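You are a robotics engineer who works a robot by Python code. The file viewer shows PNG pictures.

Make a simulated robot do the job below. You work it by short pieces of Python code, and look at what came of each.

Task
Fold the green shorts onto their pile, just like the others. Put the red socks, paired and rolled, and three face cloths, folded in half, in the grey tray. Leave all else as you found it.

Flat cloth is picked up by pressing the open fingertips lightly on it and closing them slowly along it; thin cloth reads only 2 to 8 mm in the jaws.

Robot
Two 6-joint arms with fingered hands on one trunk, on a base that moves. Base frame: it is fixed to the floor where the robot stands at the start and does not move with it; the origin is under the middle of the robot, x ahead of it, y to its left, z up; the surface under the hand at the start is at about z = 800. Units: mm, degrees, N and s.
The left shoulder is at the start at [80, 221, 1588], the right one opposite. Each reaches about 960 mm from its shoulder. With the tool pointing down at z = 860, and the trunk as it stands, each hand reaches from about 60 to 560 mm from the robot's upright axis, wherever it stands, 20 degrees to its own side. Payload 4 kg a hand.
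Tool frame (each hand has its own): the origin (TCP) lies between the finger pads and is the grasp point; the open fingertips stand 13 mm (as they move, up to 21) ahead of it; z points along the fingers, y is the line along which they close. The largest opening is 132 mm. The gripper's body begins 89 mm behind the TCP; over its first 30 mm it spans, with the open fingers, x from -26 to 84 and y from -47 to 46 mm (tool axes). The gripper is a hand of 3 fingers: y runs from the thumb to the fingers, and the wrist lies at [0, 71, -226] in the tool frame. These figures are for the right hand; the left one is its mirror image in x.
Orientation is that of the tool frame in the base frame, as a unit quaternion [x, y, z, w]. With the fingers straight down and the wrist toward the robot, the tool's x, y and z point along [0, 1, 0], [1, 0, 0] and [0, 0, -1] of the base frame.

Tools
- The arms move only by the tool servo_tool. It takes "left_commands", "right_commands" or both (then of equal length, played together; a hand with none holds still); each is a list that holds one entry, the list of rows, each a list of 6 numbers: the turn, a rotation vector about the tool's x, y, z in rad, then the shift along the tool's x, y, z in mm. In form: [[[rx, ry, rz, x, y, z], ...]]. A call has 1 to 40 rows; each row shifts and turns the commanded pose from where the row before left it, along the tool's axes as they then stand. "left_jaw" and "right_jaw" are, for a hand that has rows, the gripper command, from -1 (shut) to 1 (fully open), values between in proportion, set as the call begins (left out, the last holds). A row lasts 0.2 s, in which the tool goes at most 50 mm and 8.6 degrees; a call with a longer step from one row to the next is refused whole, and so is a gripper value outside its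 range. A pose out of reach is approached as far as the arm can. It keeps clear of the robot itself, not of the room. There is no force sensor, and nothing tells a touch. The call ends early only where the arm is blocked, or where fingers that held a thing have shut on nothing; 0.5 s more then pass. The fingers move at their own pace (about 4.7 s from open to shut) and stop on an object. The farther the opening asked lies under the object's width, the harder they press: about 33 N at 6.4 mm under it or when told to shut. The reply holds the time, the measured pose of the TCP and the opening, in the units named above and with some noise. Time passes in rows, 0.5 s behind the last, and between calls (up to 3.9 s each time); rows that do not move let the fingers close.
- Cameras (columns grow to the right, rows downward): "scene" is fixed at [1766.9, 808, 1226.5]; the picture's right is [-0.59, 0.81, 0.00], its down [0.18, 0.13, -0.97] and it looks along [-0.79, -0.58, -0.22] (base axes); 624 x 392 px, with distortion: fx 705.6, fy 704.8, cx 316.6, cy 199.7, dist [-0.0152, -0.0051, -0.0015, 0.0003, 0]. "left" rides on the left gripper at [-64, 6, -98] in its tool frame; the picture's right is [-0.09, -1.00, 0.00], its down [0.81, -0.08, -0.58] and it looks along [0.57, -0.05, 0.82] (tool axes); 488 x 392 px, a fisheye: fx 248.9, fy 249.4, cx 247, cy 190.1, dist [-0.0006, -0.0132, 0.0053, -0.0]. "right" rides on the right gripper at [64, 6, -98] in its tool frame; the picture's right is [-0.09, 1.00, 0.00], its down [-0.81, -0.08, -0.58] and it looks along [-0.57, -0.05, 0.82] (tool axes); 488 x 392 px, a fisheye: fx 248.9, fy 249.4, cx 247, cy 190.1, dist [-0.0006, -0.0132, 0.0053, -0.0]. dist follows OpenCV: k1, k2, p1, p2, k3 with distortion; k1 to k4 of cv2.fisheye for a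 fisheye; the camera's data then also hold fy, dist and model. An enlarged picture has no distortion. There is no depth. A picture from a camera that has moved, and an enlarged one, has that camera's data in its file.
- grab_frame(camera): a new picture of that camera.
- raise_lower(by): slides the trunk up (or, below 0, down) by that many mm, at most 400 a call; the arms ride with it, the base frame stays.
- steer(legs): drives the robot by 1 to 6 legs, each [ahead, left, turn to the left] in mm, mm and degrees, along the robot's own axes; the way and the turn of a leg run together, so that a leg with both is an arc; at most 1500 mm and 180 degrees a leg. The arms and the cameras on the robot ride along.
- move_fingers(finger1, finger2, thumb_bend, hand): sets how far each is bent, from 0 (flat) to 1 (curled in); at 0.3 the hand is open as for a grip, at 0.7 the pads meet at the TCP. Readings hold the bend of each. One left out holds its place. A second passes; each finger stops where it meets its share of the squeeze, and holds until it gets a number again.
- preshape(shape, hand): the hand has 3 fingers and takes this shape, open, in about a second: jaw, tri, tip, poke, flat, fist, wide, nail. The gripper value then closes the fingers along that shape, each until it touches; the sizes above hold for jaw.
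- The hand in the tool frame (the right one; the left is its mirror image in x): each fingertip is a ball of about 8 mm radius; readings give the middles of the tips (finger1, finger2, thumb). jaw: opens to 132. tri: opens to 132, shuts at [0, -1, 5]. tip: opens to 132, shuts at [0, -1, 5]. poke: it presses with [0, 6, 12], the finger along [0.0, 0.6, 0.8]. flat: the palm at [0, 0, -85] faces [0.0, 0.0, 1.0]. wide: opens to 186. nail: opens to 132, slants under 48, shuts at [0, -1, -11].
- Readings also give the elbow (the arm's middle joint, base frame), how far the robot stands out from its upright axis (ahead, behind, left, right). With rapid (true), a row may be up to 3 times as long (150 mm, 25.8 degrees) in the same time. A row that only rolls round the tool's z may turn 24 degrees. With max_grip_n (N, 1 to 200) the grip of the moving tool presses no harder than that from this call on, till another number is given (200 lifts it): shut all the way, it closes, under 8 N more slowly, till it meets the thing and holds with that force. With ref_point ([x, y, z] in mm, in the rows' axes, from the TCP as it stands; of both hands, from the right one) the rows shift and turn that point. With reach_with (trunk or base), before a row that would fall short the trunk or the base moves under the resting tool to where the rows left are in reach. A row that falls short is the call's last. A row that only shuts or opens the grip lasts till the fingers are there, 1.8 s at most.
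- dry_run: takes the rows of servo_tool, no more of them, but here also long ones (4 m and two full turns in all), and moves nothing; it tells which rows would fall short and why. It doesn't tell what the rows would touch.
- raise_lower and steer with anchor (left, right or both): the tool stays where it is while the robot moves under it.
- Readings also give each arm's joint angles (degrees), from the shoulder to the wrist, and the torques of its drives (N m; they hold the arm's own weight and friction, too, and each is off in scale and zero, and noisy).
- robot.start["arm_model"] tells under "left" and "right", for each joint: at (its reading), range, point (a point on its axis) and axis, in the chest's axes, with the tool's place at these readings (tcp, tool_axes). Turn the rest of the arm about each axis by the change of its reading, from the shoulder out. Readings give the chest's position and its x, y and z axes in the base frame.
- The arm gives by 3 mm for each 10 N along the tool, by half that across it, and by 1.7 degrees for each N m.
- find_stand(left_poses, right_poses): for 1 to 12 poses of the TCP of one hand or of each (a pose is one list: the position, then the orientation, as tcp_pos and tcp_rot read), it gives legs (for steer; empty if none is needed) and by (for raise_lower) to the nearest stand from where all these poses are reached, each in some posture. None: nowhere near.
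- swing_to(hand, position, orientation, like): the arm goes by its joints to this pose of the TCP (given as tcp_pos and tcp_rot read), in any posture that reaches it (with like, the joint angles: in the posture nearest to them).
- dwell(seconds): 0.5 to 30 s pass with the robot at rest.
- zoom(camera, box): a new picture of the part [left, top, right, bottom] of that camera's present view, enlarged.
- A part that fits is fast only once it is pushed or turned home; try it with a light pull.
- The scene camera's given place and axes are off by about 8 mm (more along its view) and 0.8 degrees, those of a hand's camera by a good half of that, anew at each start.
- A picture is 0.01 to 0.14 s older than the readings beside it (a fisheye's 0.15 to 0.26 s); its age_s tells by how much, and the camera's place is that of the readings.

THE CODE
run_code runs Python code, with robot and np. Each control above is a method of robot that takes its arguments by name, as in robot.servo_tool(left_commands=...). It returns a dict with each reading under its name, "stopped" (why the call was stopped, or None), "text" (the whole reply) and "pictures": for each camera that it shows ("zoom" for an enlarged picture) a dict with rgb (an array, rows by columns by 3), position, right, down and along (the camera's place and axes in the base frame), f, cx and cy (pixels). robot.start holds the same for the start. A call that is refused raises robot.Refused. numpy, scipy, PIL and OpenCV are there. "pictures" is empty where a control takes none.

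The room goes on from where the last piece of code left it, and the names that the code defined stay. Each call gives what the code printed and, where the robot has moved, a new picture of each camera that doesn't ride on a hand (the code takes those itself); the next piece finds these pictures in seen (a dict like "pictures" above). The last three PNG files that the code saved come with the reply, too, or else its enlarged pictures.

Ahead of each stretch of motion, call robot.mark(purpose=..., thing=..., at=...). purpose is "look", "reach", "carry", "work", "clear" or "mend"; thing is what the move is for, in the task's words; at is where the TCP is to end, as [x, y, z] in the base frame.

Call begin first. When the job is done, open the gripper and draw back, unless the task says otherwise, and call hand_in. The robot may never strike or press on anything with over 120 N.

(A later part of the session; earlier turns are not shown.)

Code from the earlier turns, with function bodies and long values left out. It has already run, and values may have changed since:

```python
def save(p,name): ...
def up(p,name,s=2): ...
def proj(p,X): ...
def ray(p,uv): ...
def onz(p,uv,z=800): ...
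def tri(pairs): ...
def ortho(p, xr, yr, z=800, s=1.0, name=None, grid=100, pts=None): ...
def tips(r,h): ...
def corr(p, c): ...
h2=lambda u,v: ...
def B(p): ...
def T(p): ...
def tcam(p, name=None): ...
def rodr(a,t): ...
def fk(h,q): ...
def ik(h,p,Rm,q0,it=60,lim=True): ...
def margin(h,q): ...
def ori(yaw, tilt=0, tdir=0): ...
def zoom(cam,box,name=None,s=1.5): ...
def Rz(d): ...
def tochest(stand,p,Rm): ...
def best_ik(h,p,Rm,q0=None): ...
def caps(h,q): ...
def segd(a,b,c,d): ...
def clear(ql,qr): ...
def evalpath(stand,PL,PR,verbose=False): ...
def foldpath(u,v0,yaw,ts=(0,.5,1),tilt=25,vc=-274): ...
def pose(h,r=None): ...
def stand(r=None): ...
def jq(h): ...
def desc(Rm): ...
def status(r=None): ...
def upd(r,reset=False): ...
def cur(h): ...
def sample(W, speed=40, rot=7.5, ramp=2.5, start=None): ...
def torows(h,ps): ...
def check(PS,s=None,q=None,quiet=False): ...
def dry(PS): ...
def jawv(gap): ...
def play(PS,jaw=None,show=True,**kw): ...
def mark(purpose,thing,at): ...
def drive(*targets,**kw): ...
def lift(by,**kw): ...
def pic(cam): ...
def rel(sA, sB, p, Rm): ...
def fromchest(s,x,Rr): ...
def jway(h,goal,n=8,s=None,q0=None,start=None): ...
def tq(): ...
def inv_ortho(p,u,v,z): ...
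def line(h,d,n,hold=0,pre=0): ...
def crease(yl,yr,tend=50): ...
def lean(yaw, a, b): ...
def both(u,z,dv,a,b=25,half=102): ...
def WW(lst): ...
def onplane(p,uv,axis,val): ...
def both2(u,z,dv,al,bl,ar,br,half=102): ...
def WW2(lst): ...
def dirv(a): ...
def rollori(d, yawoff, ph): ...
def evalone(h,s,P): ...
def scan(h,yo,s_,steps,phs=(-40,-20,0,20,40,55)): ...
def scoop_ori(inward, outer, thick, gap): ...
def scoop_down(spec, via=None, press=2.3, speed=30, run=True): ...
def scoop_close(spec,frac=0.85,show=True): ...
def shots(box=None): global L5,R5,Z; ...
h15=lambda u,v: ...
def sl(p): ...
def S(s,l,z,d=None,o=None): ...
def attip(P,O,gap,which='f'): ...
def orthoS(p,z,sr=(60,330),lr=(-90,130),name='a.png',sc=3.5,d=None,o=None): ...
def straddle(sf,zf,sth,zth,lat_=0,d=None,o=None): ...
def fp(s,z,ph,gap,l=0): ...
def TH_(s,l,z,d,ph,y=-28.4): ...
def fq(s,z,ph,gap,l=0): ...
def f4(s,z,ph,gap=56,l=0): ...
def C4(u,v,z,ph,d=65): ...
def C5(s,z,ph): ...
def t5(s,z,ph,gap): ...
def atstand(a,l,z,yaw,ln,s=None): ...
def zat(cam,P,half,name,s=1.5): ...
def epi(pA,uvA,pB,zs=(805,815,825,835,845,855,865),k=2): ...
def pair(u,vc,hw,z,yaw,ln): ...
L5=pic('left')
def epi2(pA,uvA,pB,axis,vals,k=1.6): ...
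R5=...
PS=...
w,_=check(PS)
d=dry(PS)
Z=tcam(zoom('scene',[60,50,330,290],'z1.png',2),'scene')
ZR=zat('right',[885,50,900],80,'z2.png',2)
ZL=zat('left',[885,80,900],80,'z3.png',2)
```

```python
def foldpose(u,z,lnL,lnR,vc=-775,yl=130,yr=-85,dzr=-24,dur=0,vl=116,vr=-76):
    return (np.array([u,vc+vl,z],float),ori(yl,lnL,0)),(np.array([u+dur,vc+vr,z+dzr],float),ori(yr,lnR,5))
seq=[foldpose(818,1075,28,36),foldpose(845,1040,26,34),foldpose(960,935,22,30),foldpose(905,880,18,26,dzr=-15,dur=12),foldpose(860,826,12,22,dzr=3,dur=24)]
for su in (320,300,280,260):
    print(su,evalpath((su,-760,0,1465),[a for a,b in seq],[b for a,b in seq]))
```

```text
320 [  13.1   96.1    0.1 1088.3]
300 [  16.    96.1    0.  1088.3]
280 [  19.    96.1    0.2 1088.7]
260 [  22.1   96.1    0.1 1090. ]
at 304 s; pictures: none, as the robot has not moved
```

```python
mark('carry','face cloths',[850,-850,1120])
r=drive((290,-757,0)); print(r['left_bend'],r['right_bend'])
robot.dwell(seconds=0.5) if False else None
shots([0,60,190,230])
```

```text
STOPPED stopped in leg 1: the robot was blocked (the scanner: something stands in the base's way); the commanded pose is now the measured one time_s: 312.6
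left_tcp_pos: [665.6, -802.3, 1125.3]
left_tcp_rot: [-0.209, 0.943, -0.121, 0.228]
left_finger_gap: 0.4
left_shape: jaw
left_bend: [0.75, 0.74, 0.68]
left_fingertips: [[-12.2, -2.6, 2.1], [12.6, -2.2, 4.1], [0.1, -7.4, 0.6]]
left_joint angles: [-11.7, 2.2, 0.0, 131.0, 20.1, -72.9, 138.3]
left_joint torques: [0.25, 7.48, -0.87, 4.74, 0.12, 0.76, 0.26]
left_elbow: [285.0, -584.0, 1092.
t 312.6 stopped stopped in leg 1: the robot was blocked (the scanner: something stands in the base's way); the commanded pose is now the measured one stand [ 297.1 -698.9    0.  1465.4]
  left [ 854.  -597.9 1125.3] ori 130.3 29.9 0 gap 0.4 q [-12.   2. 131.  20. -73. 138.] tipz [1129.  1117.7 1127.1]
  right [ 850.5 -787.5 1121.7] ori -84.6 38.0 5 gap 0.0 q [ -8.   4. 129.  38. -93.  95.] tipz [1124.7 1110.1 1117.3]
[0.75, 0.74, 0.68] [0.71, 0.71, 0.7]
at 313 s; pictures: scene, l.png, r.png, z1.png
```

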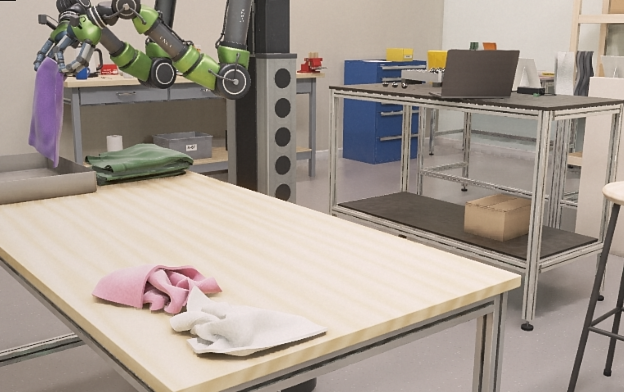

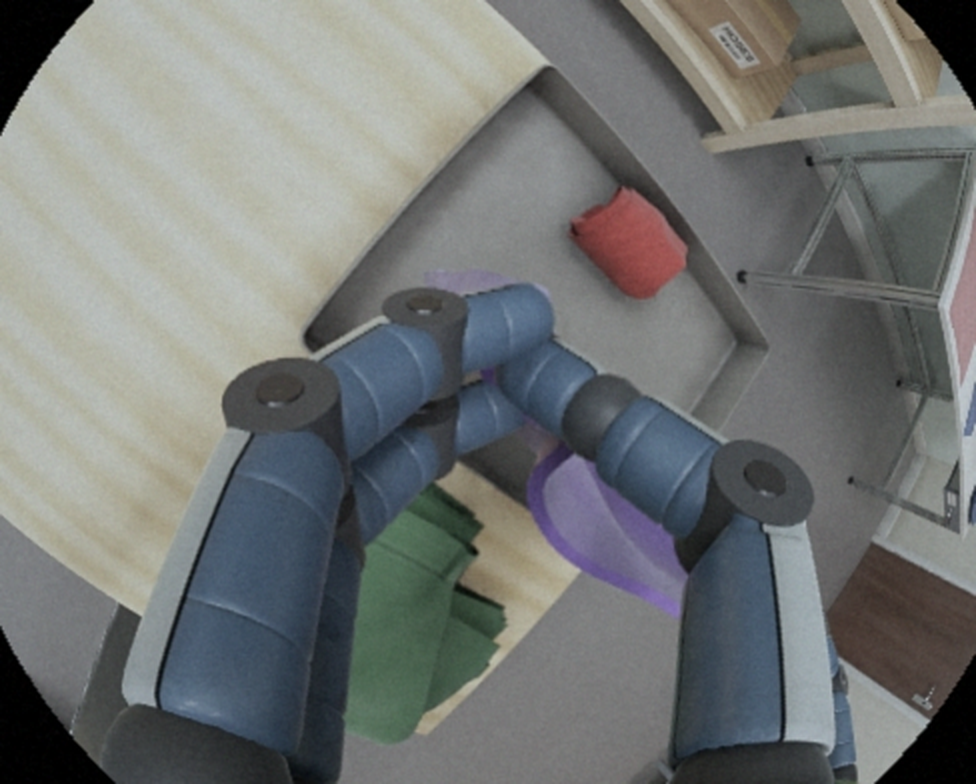

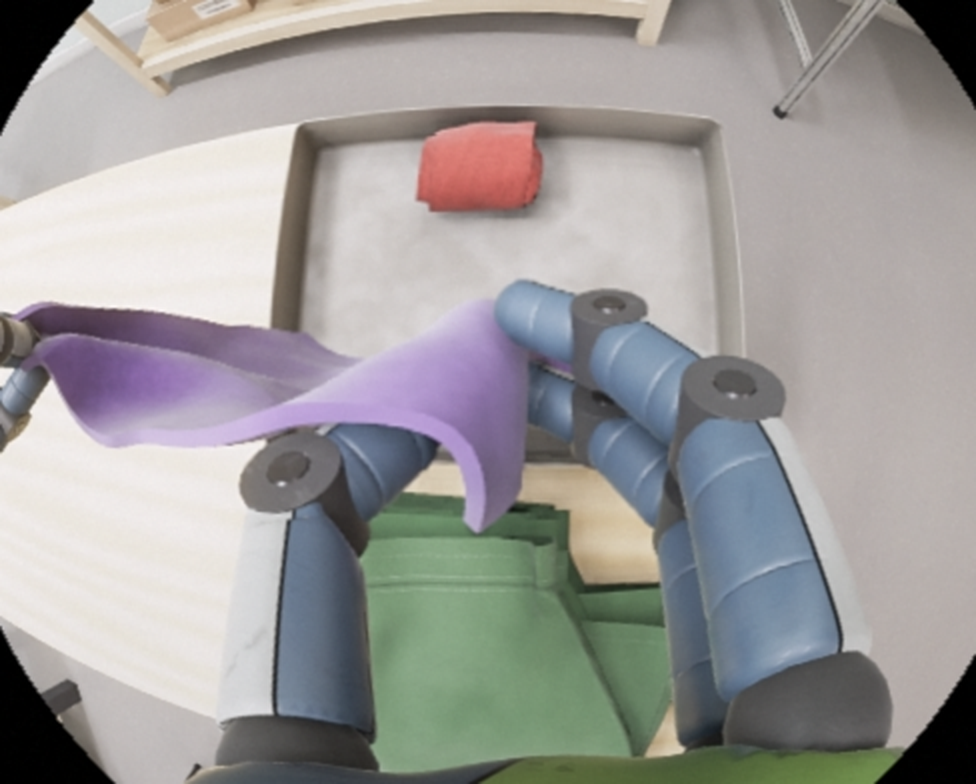

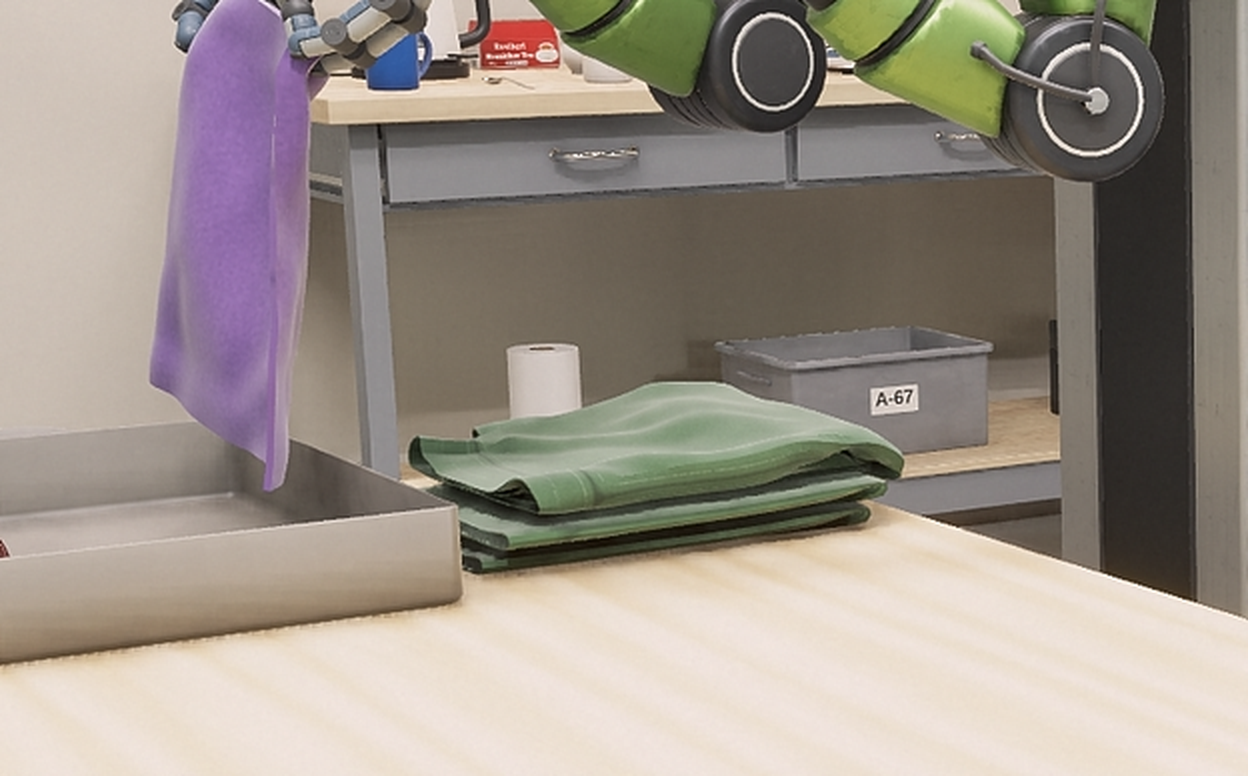

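```python
seq=[foldpose(818,1095,29,37),foldpose(812,1060,28,36),foldpose(842,1038,26,34),foldpose(955,938,22,30)]
mark('work','face cloths',seq[-1][0][0])
PS=sample({'left':[a for a,b in seq],'right':[b for a,b in seq]},speed=17)
w,_=check(PS); d=dry(PS)
if w['err']<3 and w['clear']>20 and 'every row' in d['text']:
    r=play(PS); shots([0,110,150,215]); print(r['left_bend'],r['right_bend'])
```

```text
check 22 rows {'err': 0.3, 'marg': 16.1, 'clear': 98.4, 'jump': 4.3, 'elbz': 1088.7} [] {'left': [-16.0, 14.0, 86.0, 23.0, -48.0, 132.0], 'right': [2.0, 14.0, 82.0, 45.0, -76.0, 69.0]}
dry: every row is in reach
left fingertips at the last pose, as now bent (base frame): [[759.0, -886.0, 941.0], [739.0, -896.0, 932.0], [751.0, -896.0, 939.0]]
right fingertips at the last pose, as now bent (base frame): [[708.0, -1081.0, 915.0], [687.0, -1077.0, 903.0], [699.0, -1066.0, 910.0]]
t 317.5 stopped None stand [ 297.  -699.     0.  1465.4]
  left [ 955.4 -659.2  938.5] ori 130.1 22.3 0 gap 0.4 q [-16.  13.  87.  23. -47. 132.] tipz [940.8 931.6 939.7]
  right [ 954.  -851.5  913.6] ori -84.9 30.1 4 gap 0.0 q [  1.  13.  83.  44. -77.  69.] tipz [914.8 902.9 908.7]
[0.75, 0.74, 0.68] [0.71, 0.71, 0.7]
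at 317 s; pictures: scene, l.png, r.png, z1.png
```

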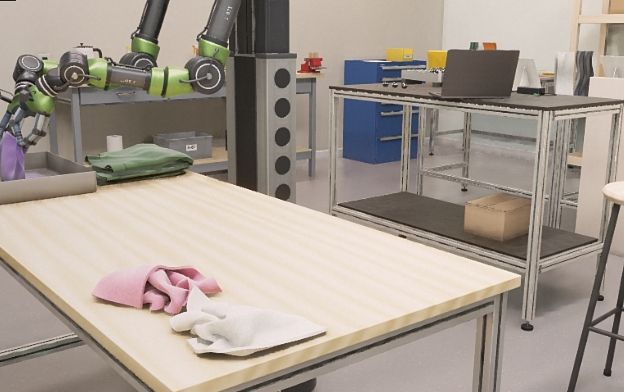

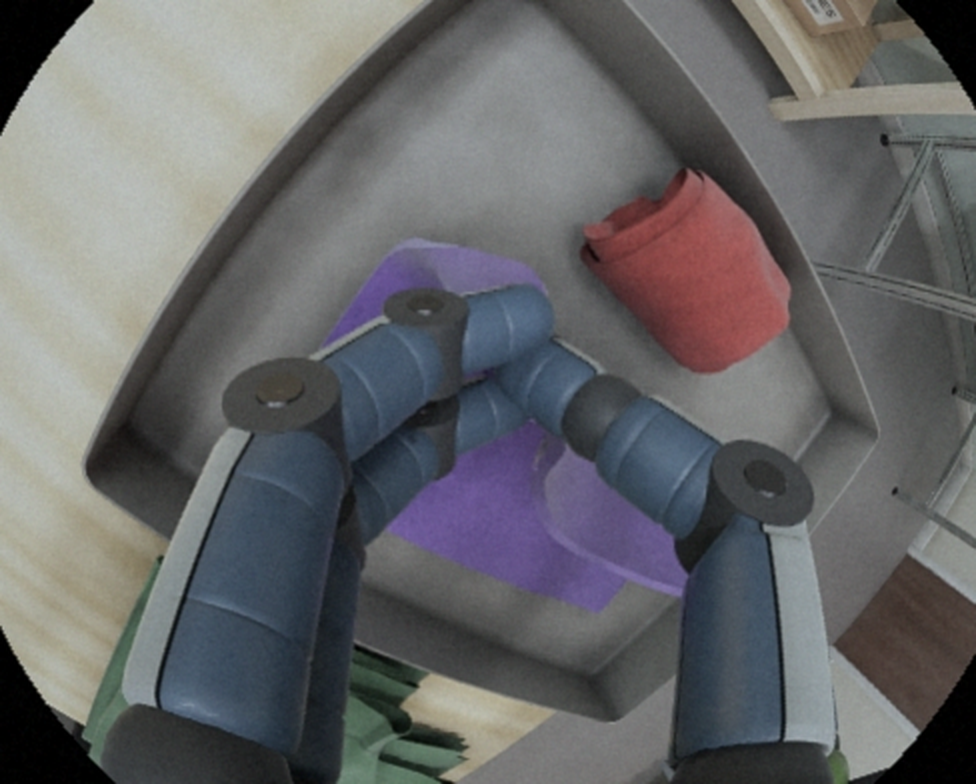

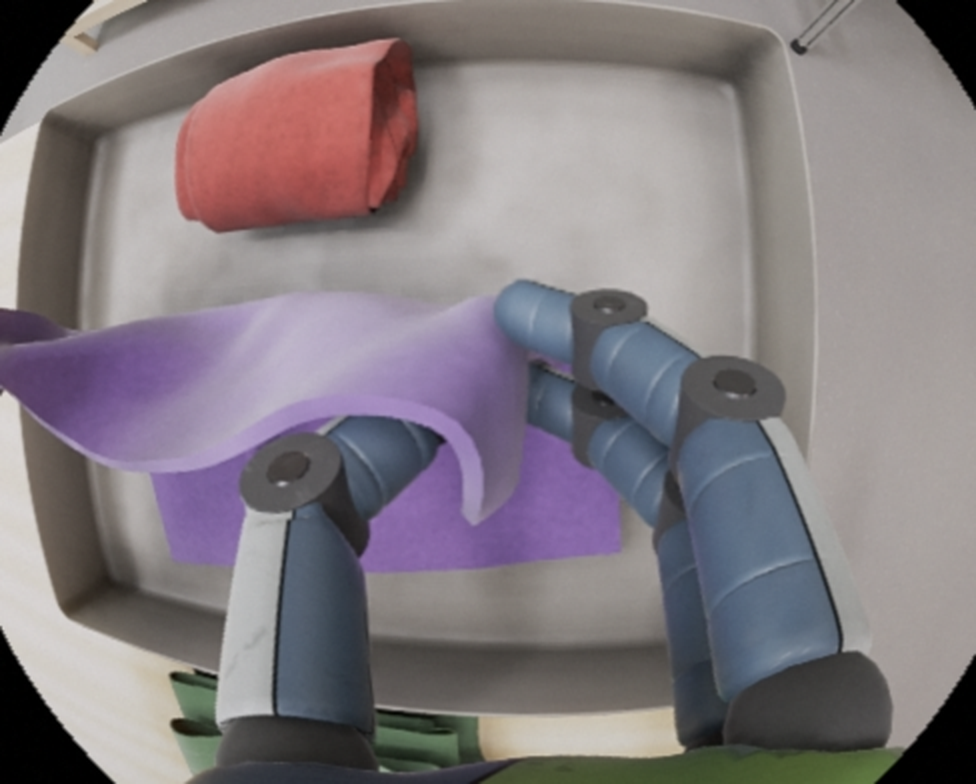

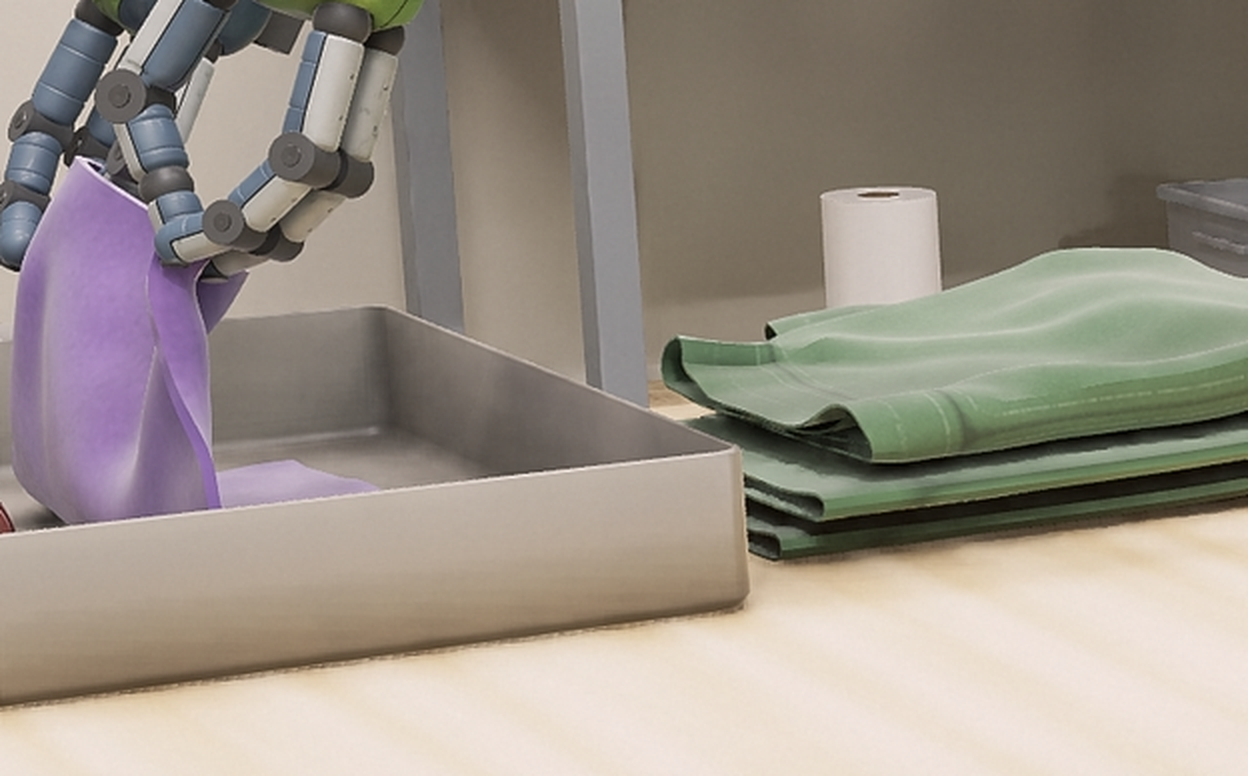

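```python
print(onz(R5,[h2(174,560),h2(620,552),h2(400,572),h2(152,475),h2(618,490)],810), onz(L5,[h2(600,612),h2(412,238)],810))
print(tri([(R5,h2(620,552)),(L5,h2(600,612))]))
ortho(R5,(780,1120),(-990,-560),810,2.2,'o.png',grid=50)
ortho(L5,(780,1120),(-990,-560),810,2.2,'o2.png',grid=50)
```

```text
[[ 833.  -649.9  810. ]
 [ 860.  -905.8  810. ]
 [ 846.5 -796.6  810. ]
 [ 886.4 -643.   810. ]
 [ 892.4 -902.5  810. ]] [[ 862.4 -910.   810. ]
 [ 969.8 -641.9  810. ]]
(array([ 863.2, -904.6,  814.6]), [1.0, 1.0])
at 317 s; pictures: o.png, o2.png
```

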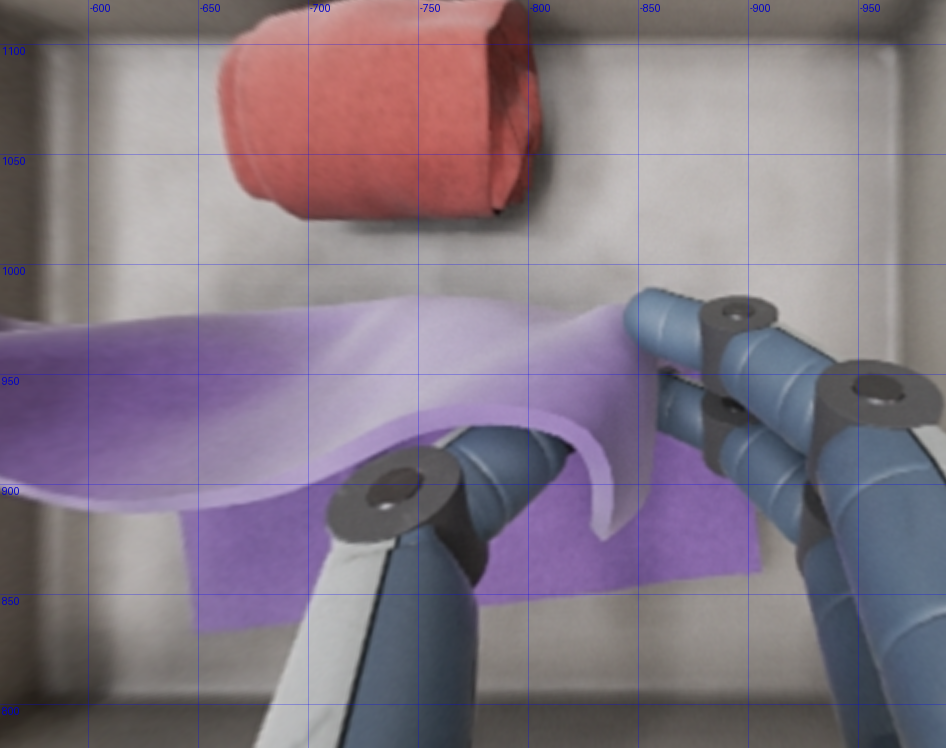

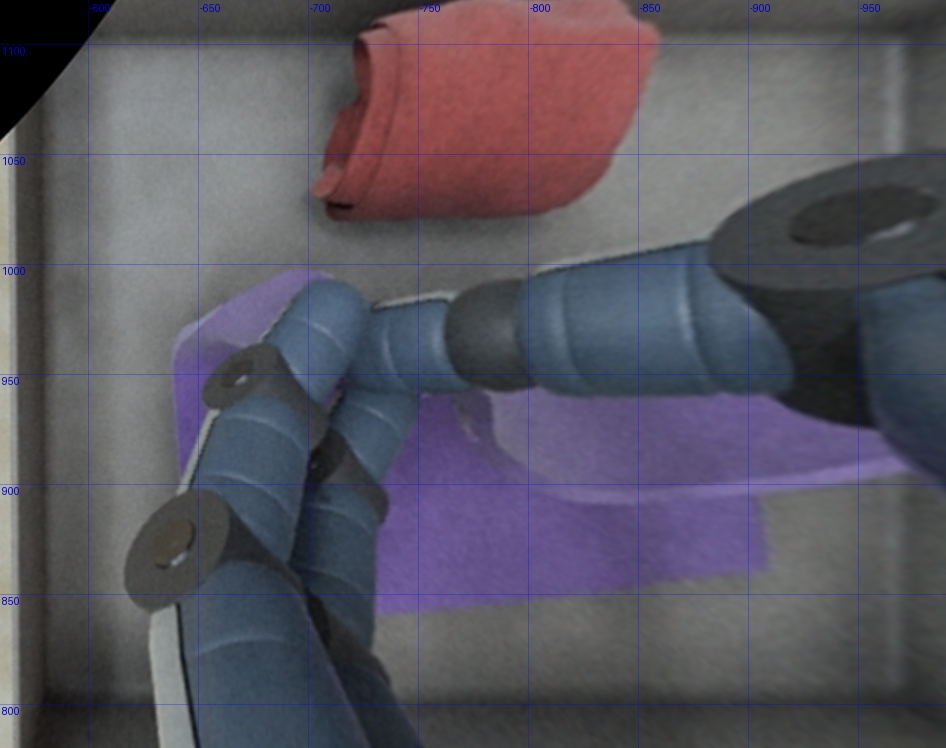

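```python
WL=[(np.array(p,float),ori(y,l,0)) for p,y,l in [((926,-662,923),124,18),((890,-668,886),116,13),((862,-673,851),110,8),((846,-676,828),107,5)]]
WR=[(np.array(p,float),ori(-82,l,5)) for p,l in [((940,-856,901),30),((915,-863,872),30),((896,-868,848),30),((884,-870,833),30)]]
mark('work','face cloths',WL[-1][0])
PS=sample({'left':WL,'right':WR},speed=16,rot=4)
w,_=check(PS); d=dry(PS)
if w['err']<3 and w['clear']>20 and 'every row' in d['text']:
    r=play(PS); shots([0,110,150,215]); print(r['left_bend'],r['right_bend'])
```

```text
check 13 rows {'err': 0.3, 'marg': 37.5, 'clear': 100.2, 'jump': 2.6, 'elbz': 1095.1} [] {'left': [-17.0, 11.0, 76.0, 35.0, -63.0, 113.0], 'right': [4.0, 4.0, 81.0, 46.0, -73.0, 57.0]}
dry: every row is in reach
left fingertips at the last pose, as now bent (base frame): [[650.0, -879.0, 827.0], [626.0, -878.0, 824.0], [638.0, -884.0, 827.0]]
right fingertips at the last pose, as now bent (base frame): [[634.0, -1080.0, 834.0], [614.0, -1077.0, 822.0], [625.0, -1065.0, 829.0]]
t 320.5 stopped None stand [ 297.1 -698.9    0.  1465.4]
  left [ 846.7 -676.4  828.6] ori 107.3 5.2 2 gap 0.4 q [-17.  10.  78.  35. -63. 113.] tipz [827.6 823.5 828.2]
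  right [ 883.2 -870.3  833.2] ori -82.3 29.9 5 gap 0.0 q [  4.   4.  82.  46. -73.  58.] tipz [834.  822.6 828.1]
[0.75, 0.74, 0.68] [0.71, 0.71, 0.7]
at 321 s; pictures: scene, l.png, r.png, z1.png
```

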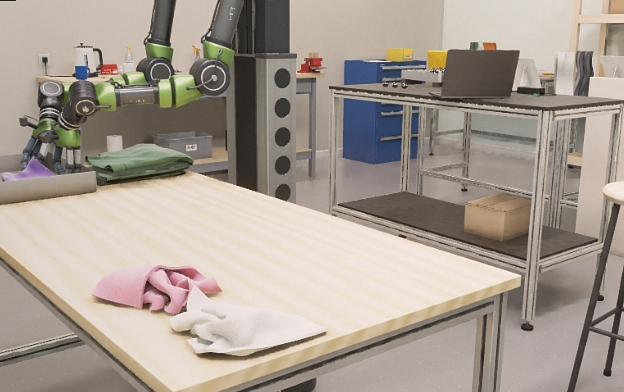

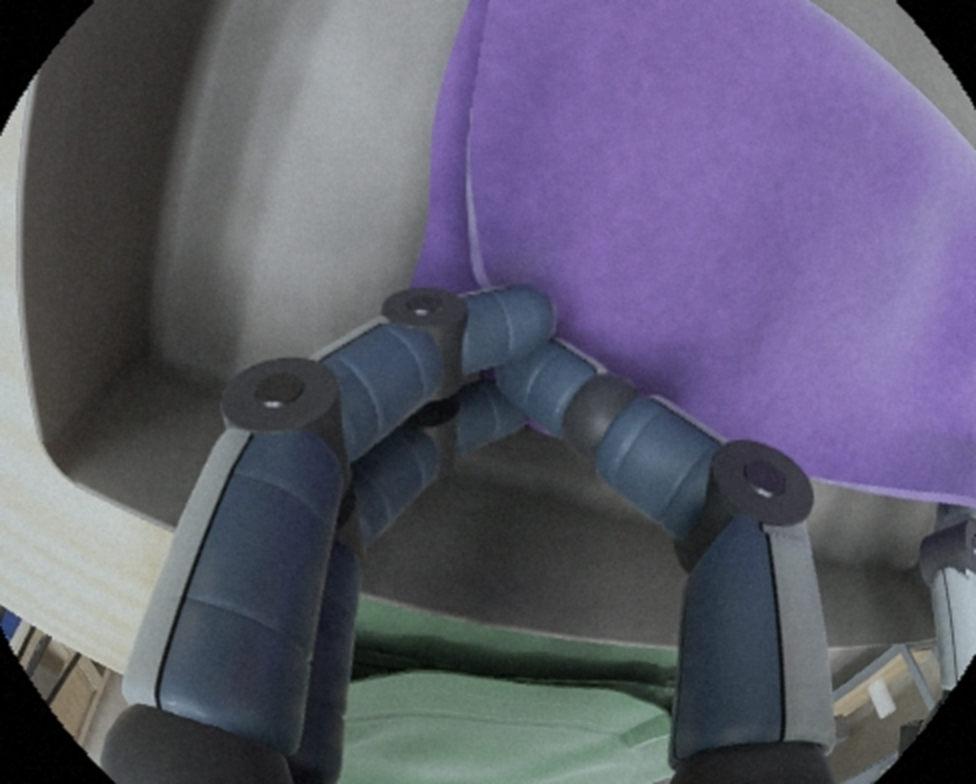

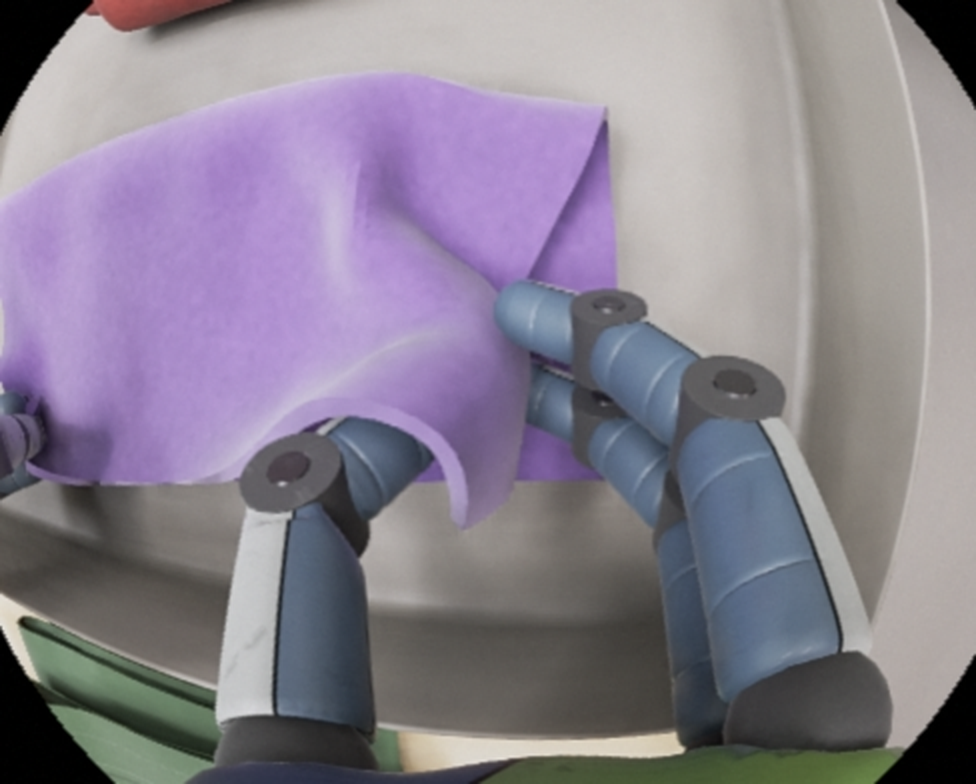

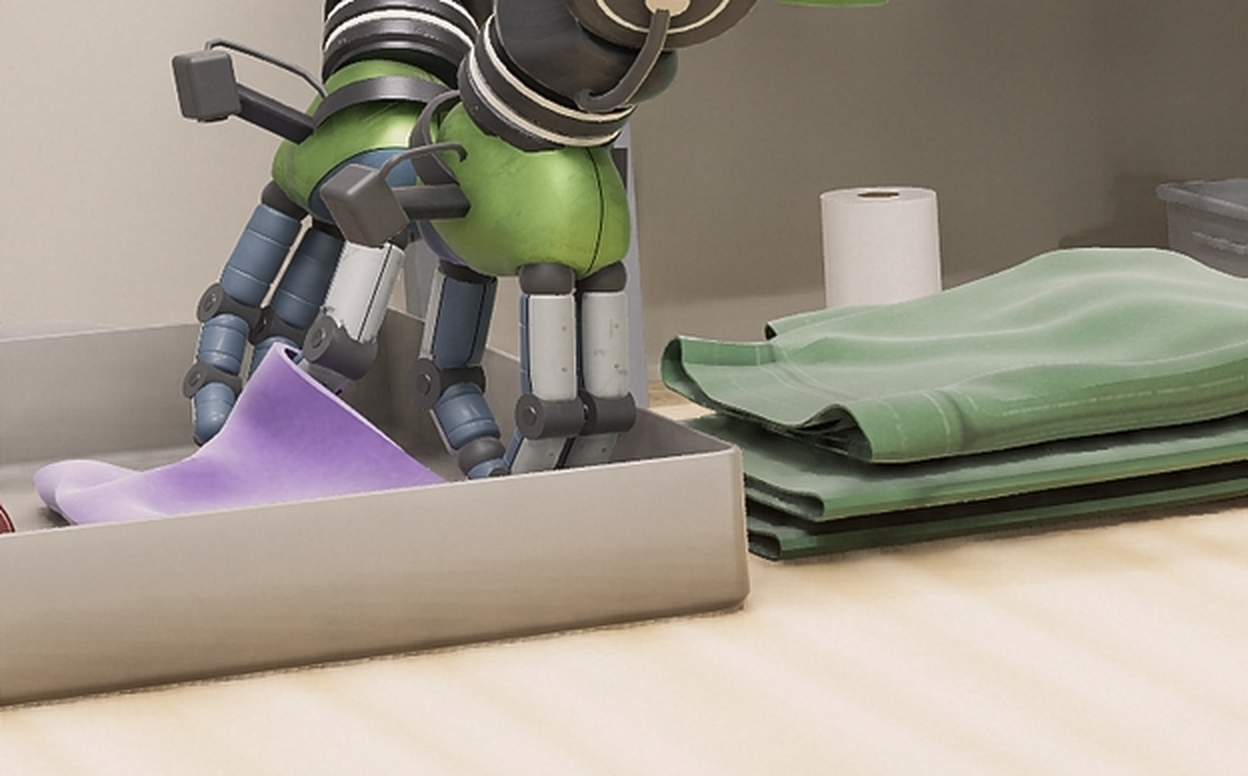

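```python
ortho(R5,(790,1030),(-960,-600),812,2.8,'o.png',grid=25)
ortho(L5,(790,1030),(-960,-600),812,2.8,'o2.png',grid=25)
```

```text
at 321 s; pictures: o.png, o2.png
```

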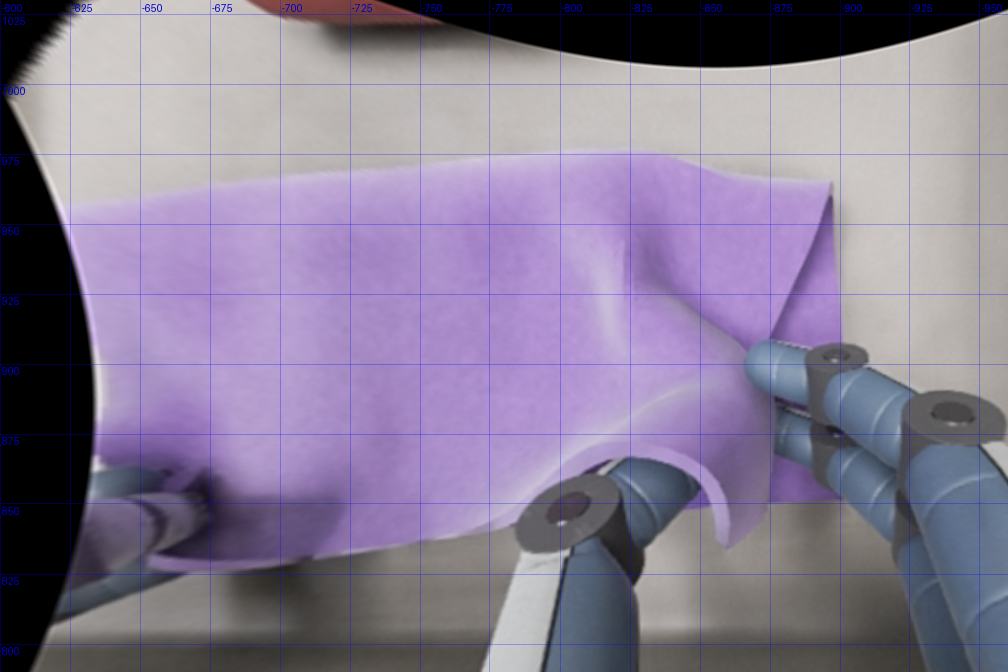

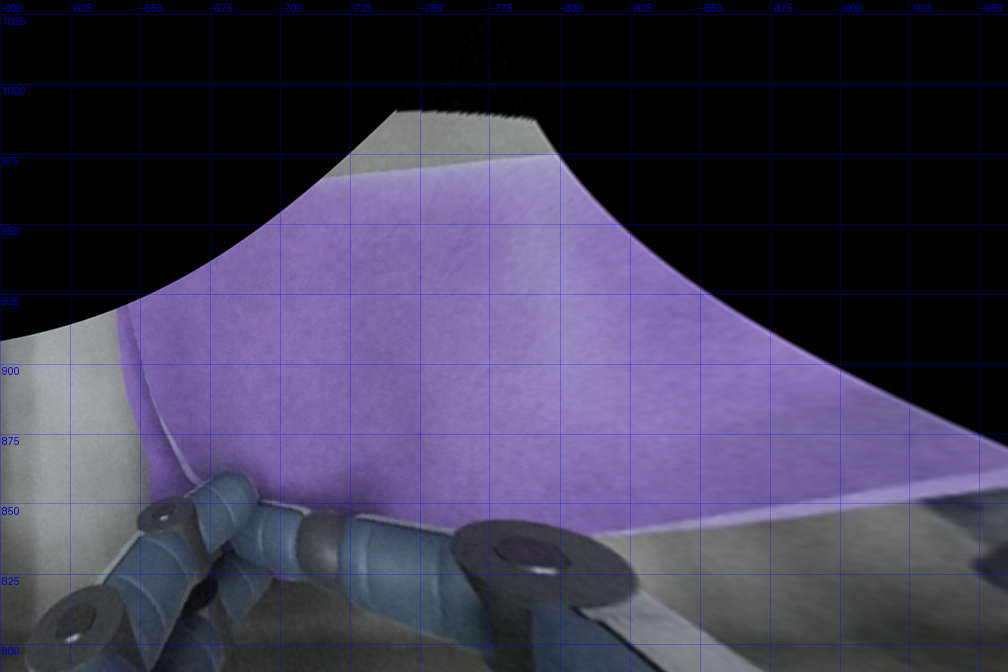

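```python
mark('clear','face cloths',[835,-890,900])
pl,Ol=cur('left'); pr,Or=cur('right')
PS={'right':line('right',[-4,-24,0],7,1),'left':line('left',[-1,6,-2],7,1)}
play(PS,jaw={'right':38},show=False); R5=pic('right'); up(R5,'r0.png')
pl,Ol=cur('left'); pr,Or=cur('right')
PS=sample({'right':[(np.array([860,-897,838.]),Or),(np.array([843,-897,852.]),Or),(np.array([835,-895,885.]),Or)],
           'left':[(pl+[-1,7,0],Ol),(pl+[-2,14,1],Ol),(pl+[-2,16,10],Ol)]},speed=10)
w,_=check(PS); r=play(PS,jaw={'left':32}); shots()
```

```text
check 11 rows {'err': 0.1, 'marg': 32.3, 'clear': 131.7, 'jump': 2.2, 'elbz': 1089.3} [] {'right': [9.0, -3.0, 98.0, 46.0, -83.0, 61.0], 'left': [-14.0, 9.0, 80.0, 36.0, -66.0, 112.0]}
t 325.2 stopped None stand [ 297.  -699.     0.  1465.4]
  left [ 844.2 -654.2  835.8] ori 107.3 5.1 2 gap 32.2 q [-14.   9.  81.  35. -66. 112.] tipz [831.6 828.7 832.2]
  right [ 834.2 -894.7  884.4] ori -82.3 29.9 5 gap 38.9 q [  9.  -4.  99.  46. -83.  61.] tipz [886.2 874.6 879.9]
at 325 s; pictures: scene, r0.png, l.png, r.png
```

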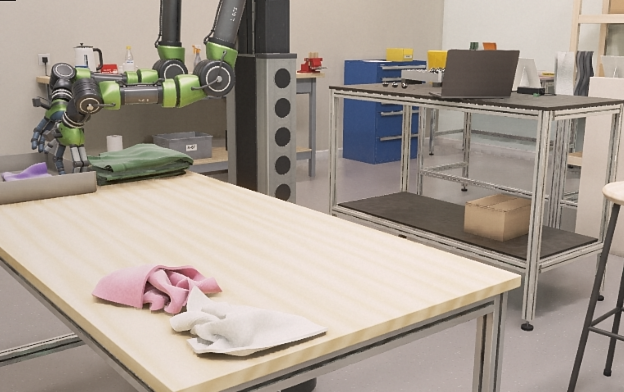

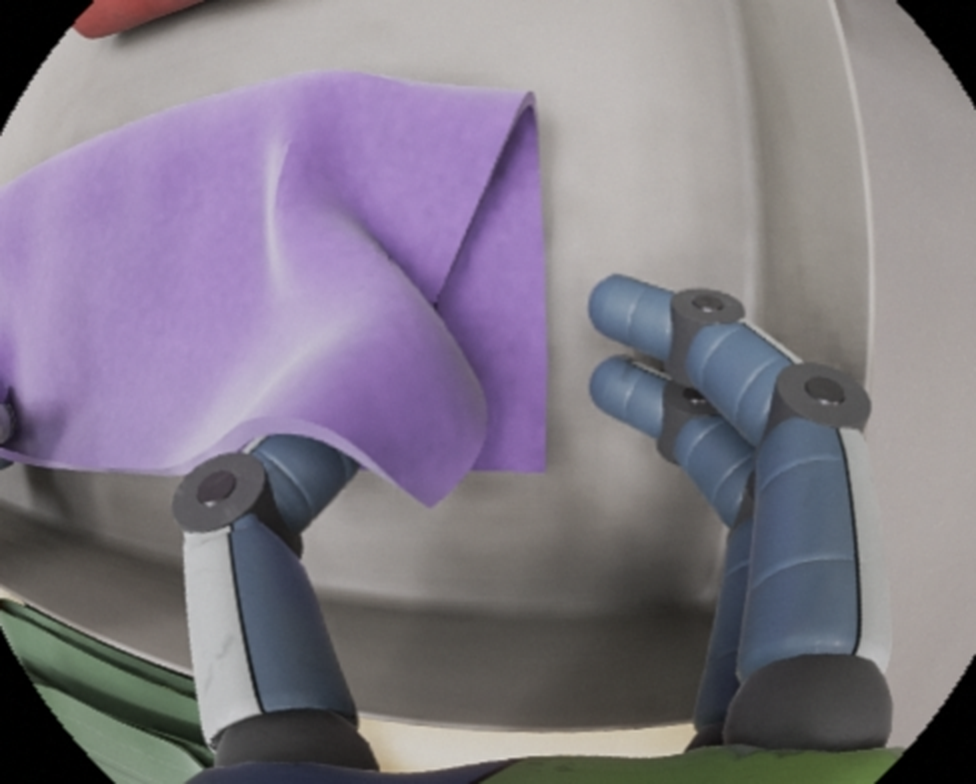

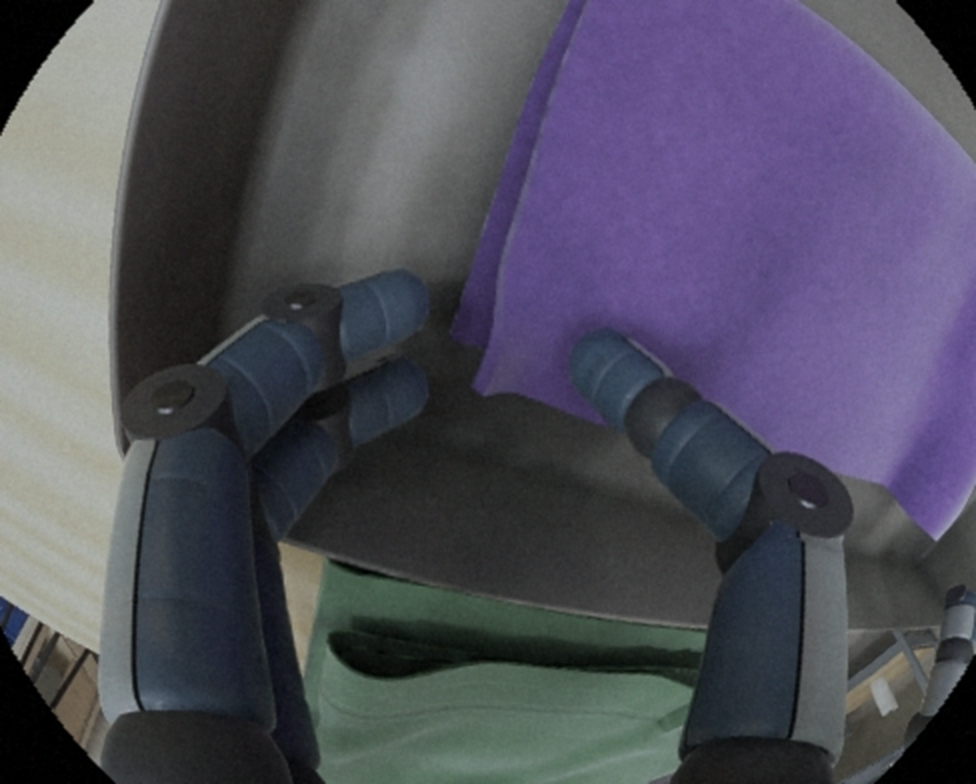

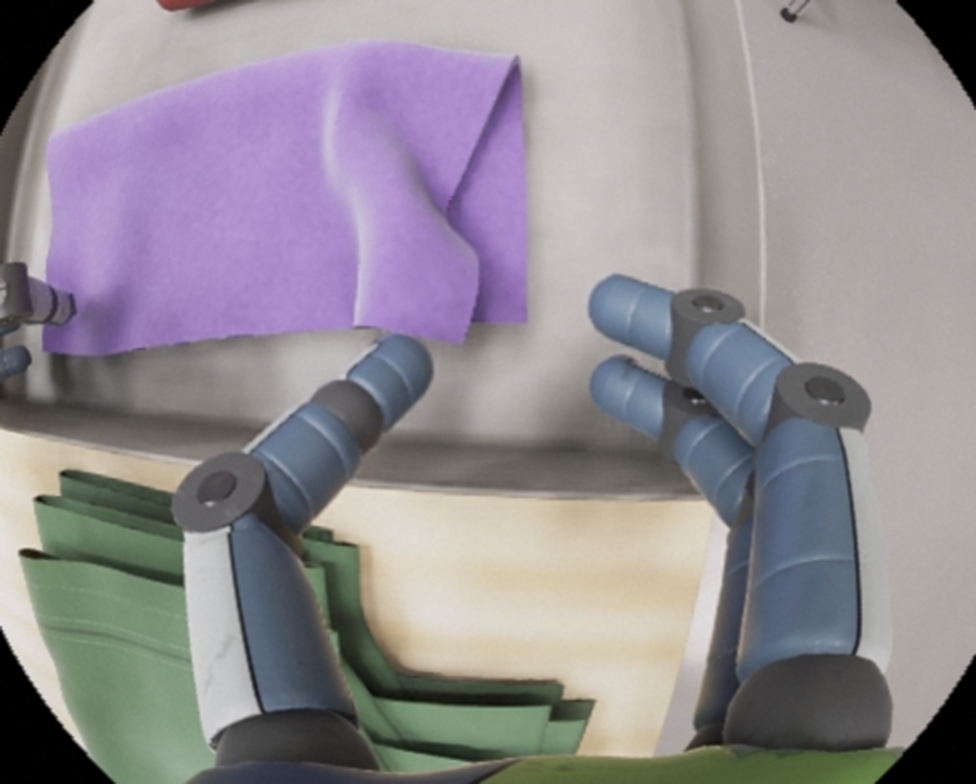

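```python
ortho(R5,(790,1030),(-960,-600),815,2.8,'o.png',grid=25)
print(tri([(R5,h2(463,344)),(L5,h2(934,540))]))
_=zoom('scene',[0,140,100,200],'z1.png',1.6)
```

```text
(array([ 840. , -880. ,  842.5]), [0.2, 0.2])
at 325 s; pictures: o.png, z1.png
```

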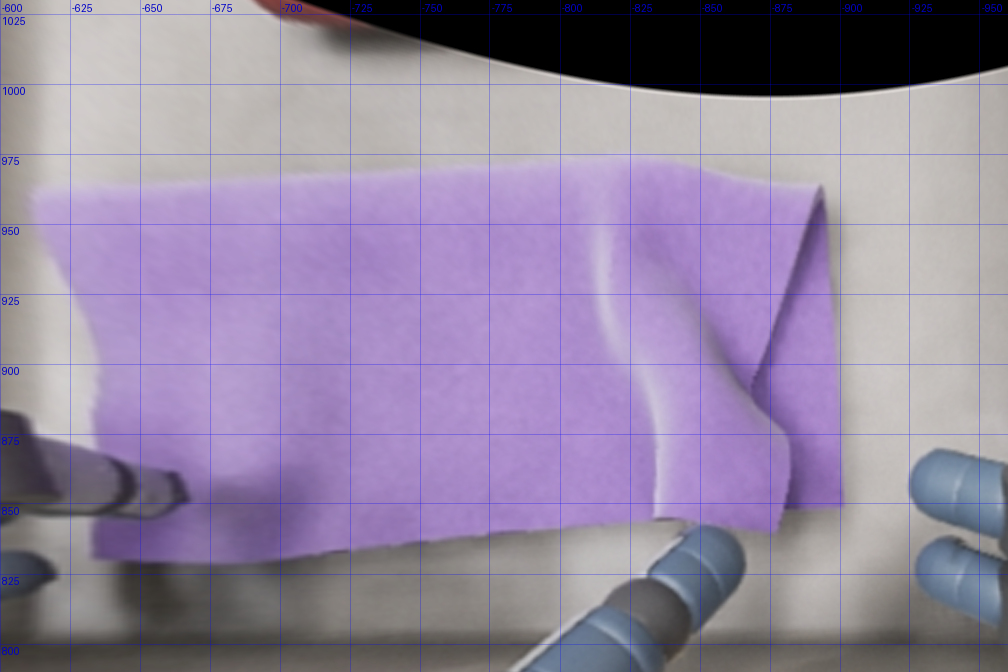

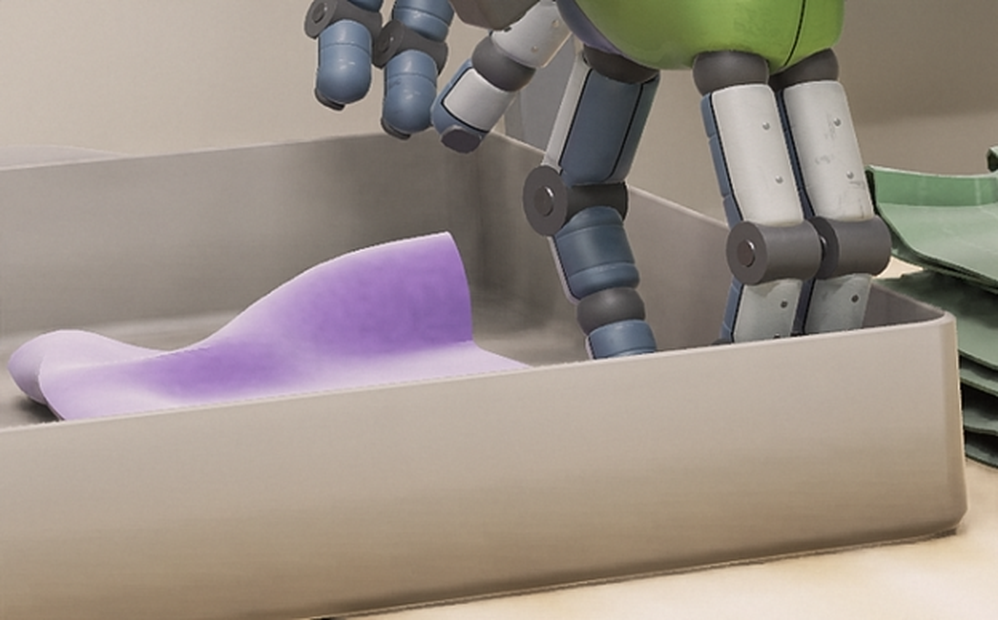

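```python
pl,Ol=cur('left'); O=ori(-88,10,2)
mark('work','face cloths',[866,-898,829])
WR=[(np.array([856,-830,884.]),ori(-86,20,3)),(np.array([872,-790,862.]),O),(np.array([874,-788,838.]),O),(np.array([871,-825,833.]),O),(np.array([868,-860,830.]),O),(np.array([866,-896,830.]),O)]
hl=pl+[6,-2,-10.5]
WL=[(pl+[4,-1,-3],Ol),(pl+[6,-2,-8],Ol),(hl,Ol),(hl,Ol),(hl,Ol),(hl,Ol)]
PS=sample({'left':WL,'right':WR},speed=17,rot=5)
w,_=check(PS); d=dry(PS)
if w['err']<3 and w['clear']>15 and 'every row' in d['text']:
    r=play(PS); shots([0,140,100,200])
```

```text
check 18 rows {'err': 0.3, 'marg': 29.5, 'clear': 34.1, 'jump': 4.8, 'elbz': 1089.4} [] {'left': [-14.0, 11.0, 76.0, 36.0, -64.0, 110.0], 'right': [6.0, 12.0, 75.0, 41.0, -86.0, 75.0]}
dry: every row is in reach
left fingertips at the last pose, as now bent (base frame): [[658.0, -833.0, 821.0], [634.0, -834.0, 819.0], [648.0, -883.0, 822.0]]
right fingertips at the last pose, as now bent (base frame): [[604.0, -1122.0, 827.0], [581.0, -1117.0, 823.0], [605.0, -1066.0, 826.0]]
t 329.3 stopped None stand [ 297.  -699.     0.  1465.4]
  left [ 849.8 -656.2  825.5] ori 107.3 5.1 2 gap 34.0 q [-15.  10.  78.  36. -64. 111.] tipz [821.3 818.4 823.7]
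  right [ 865.8 -896.1  830. ] ori -88.1 9.9 2 gap 38.9 q [  6.  11.  76.  41. -86.  76.] tipz [826.6 822.9 825.9]
at 329 s; pictures: scene, l.png, r.png, z1.png
```

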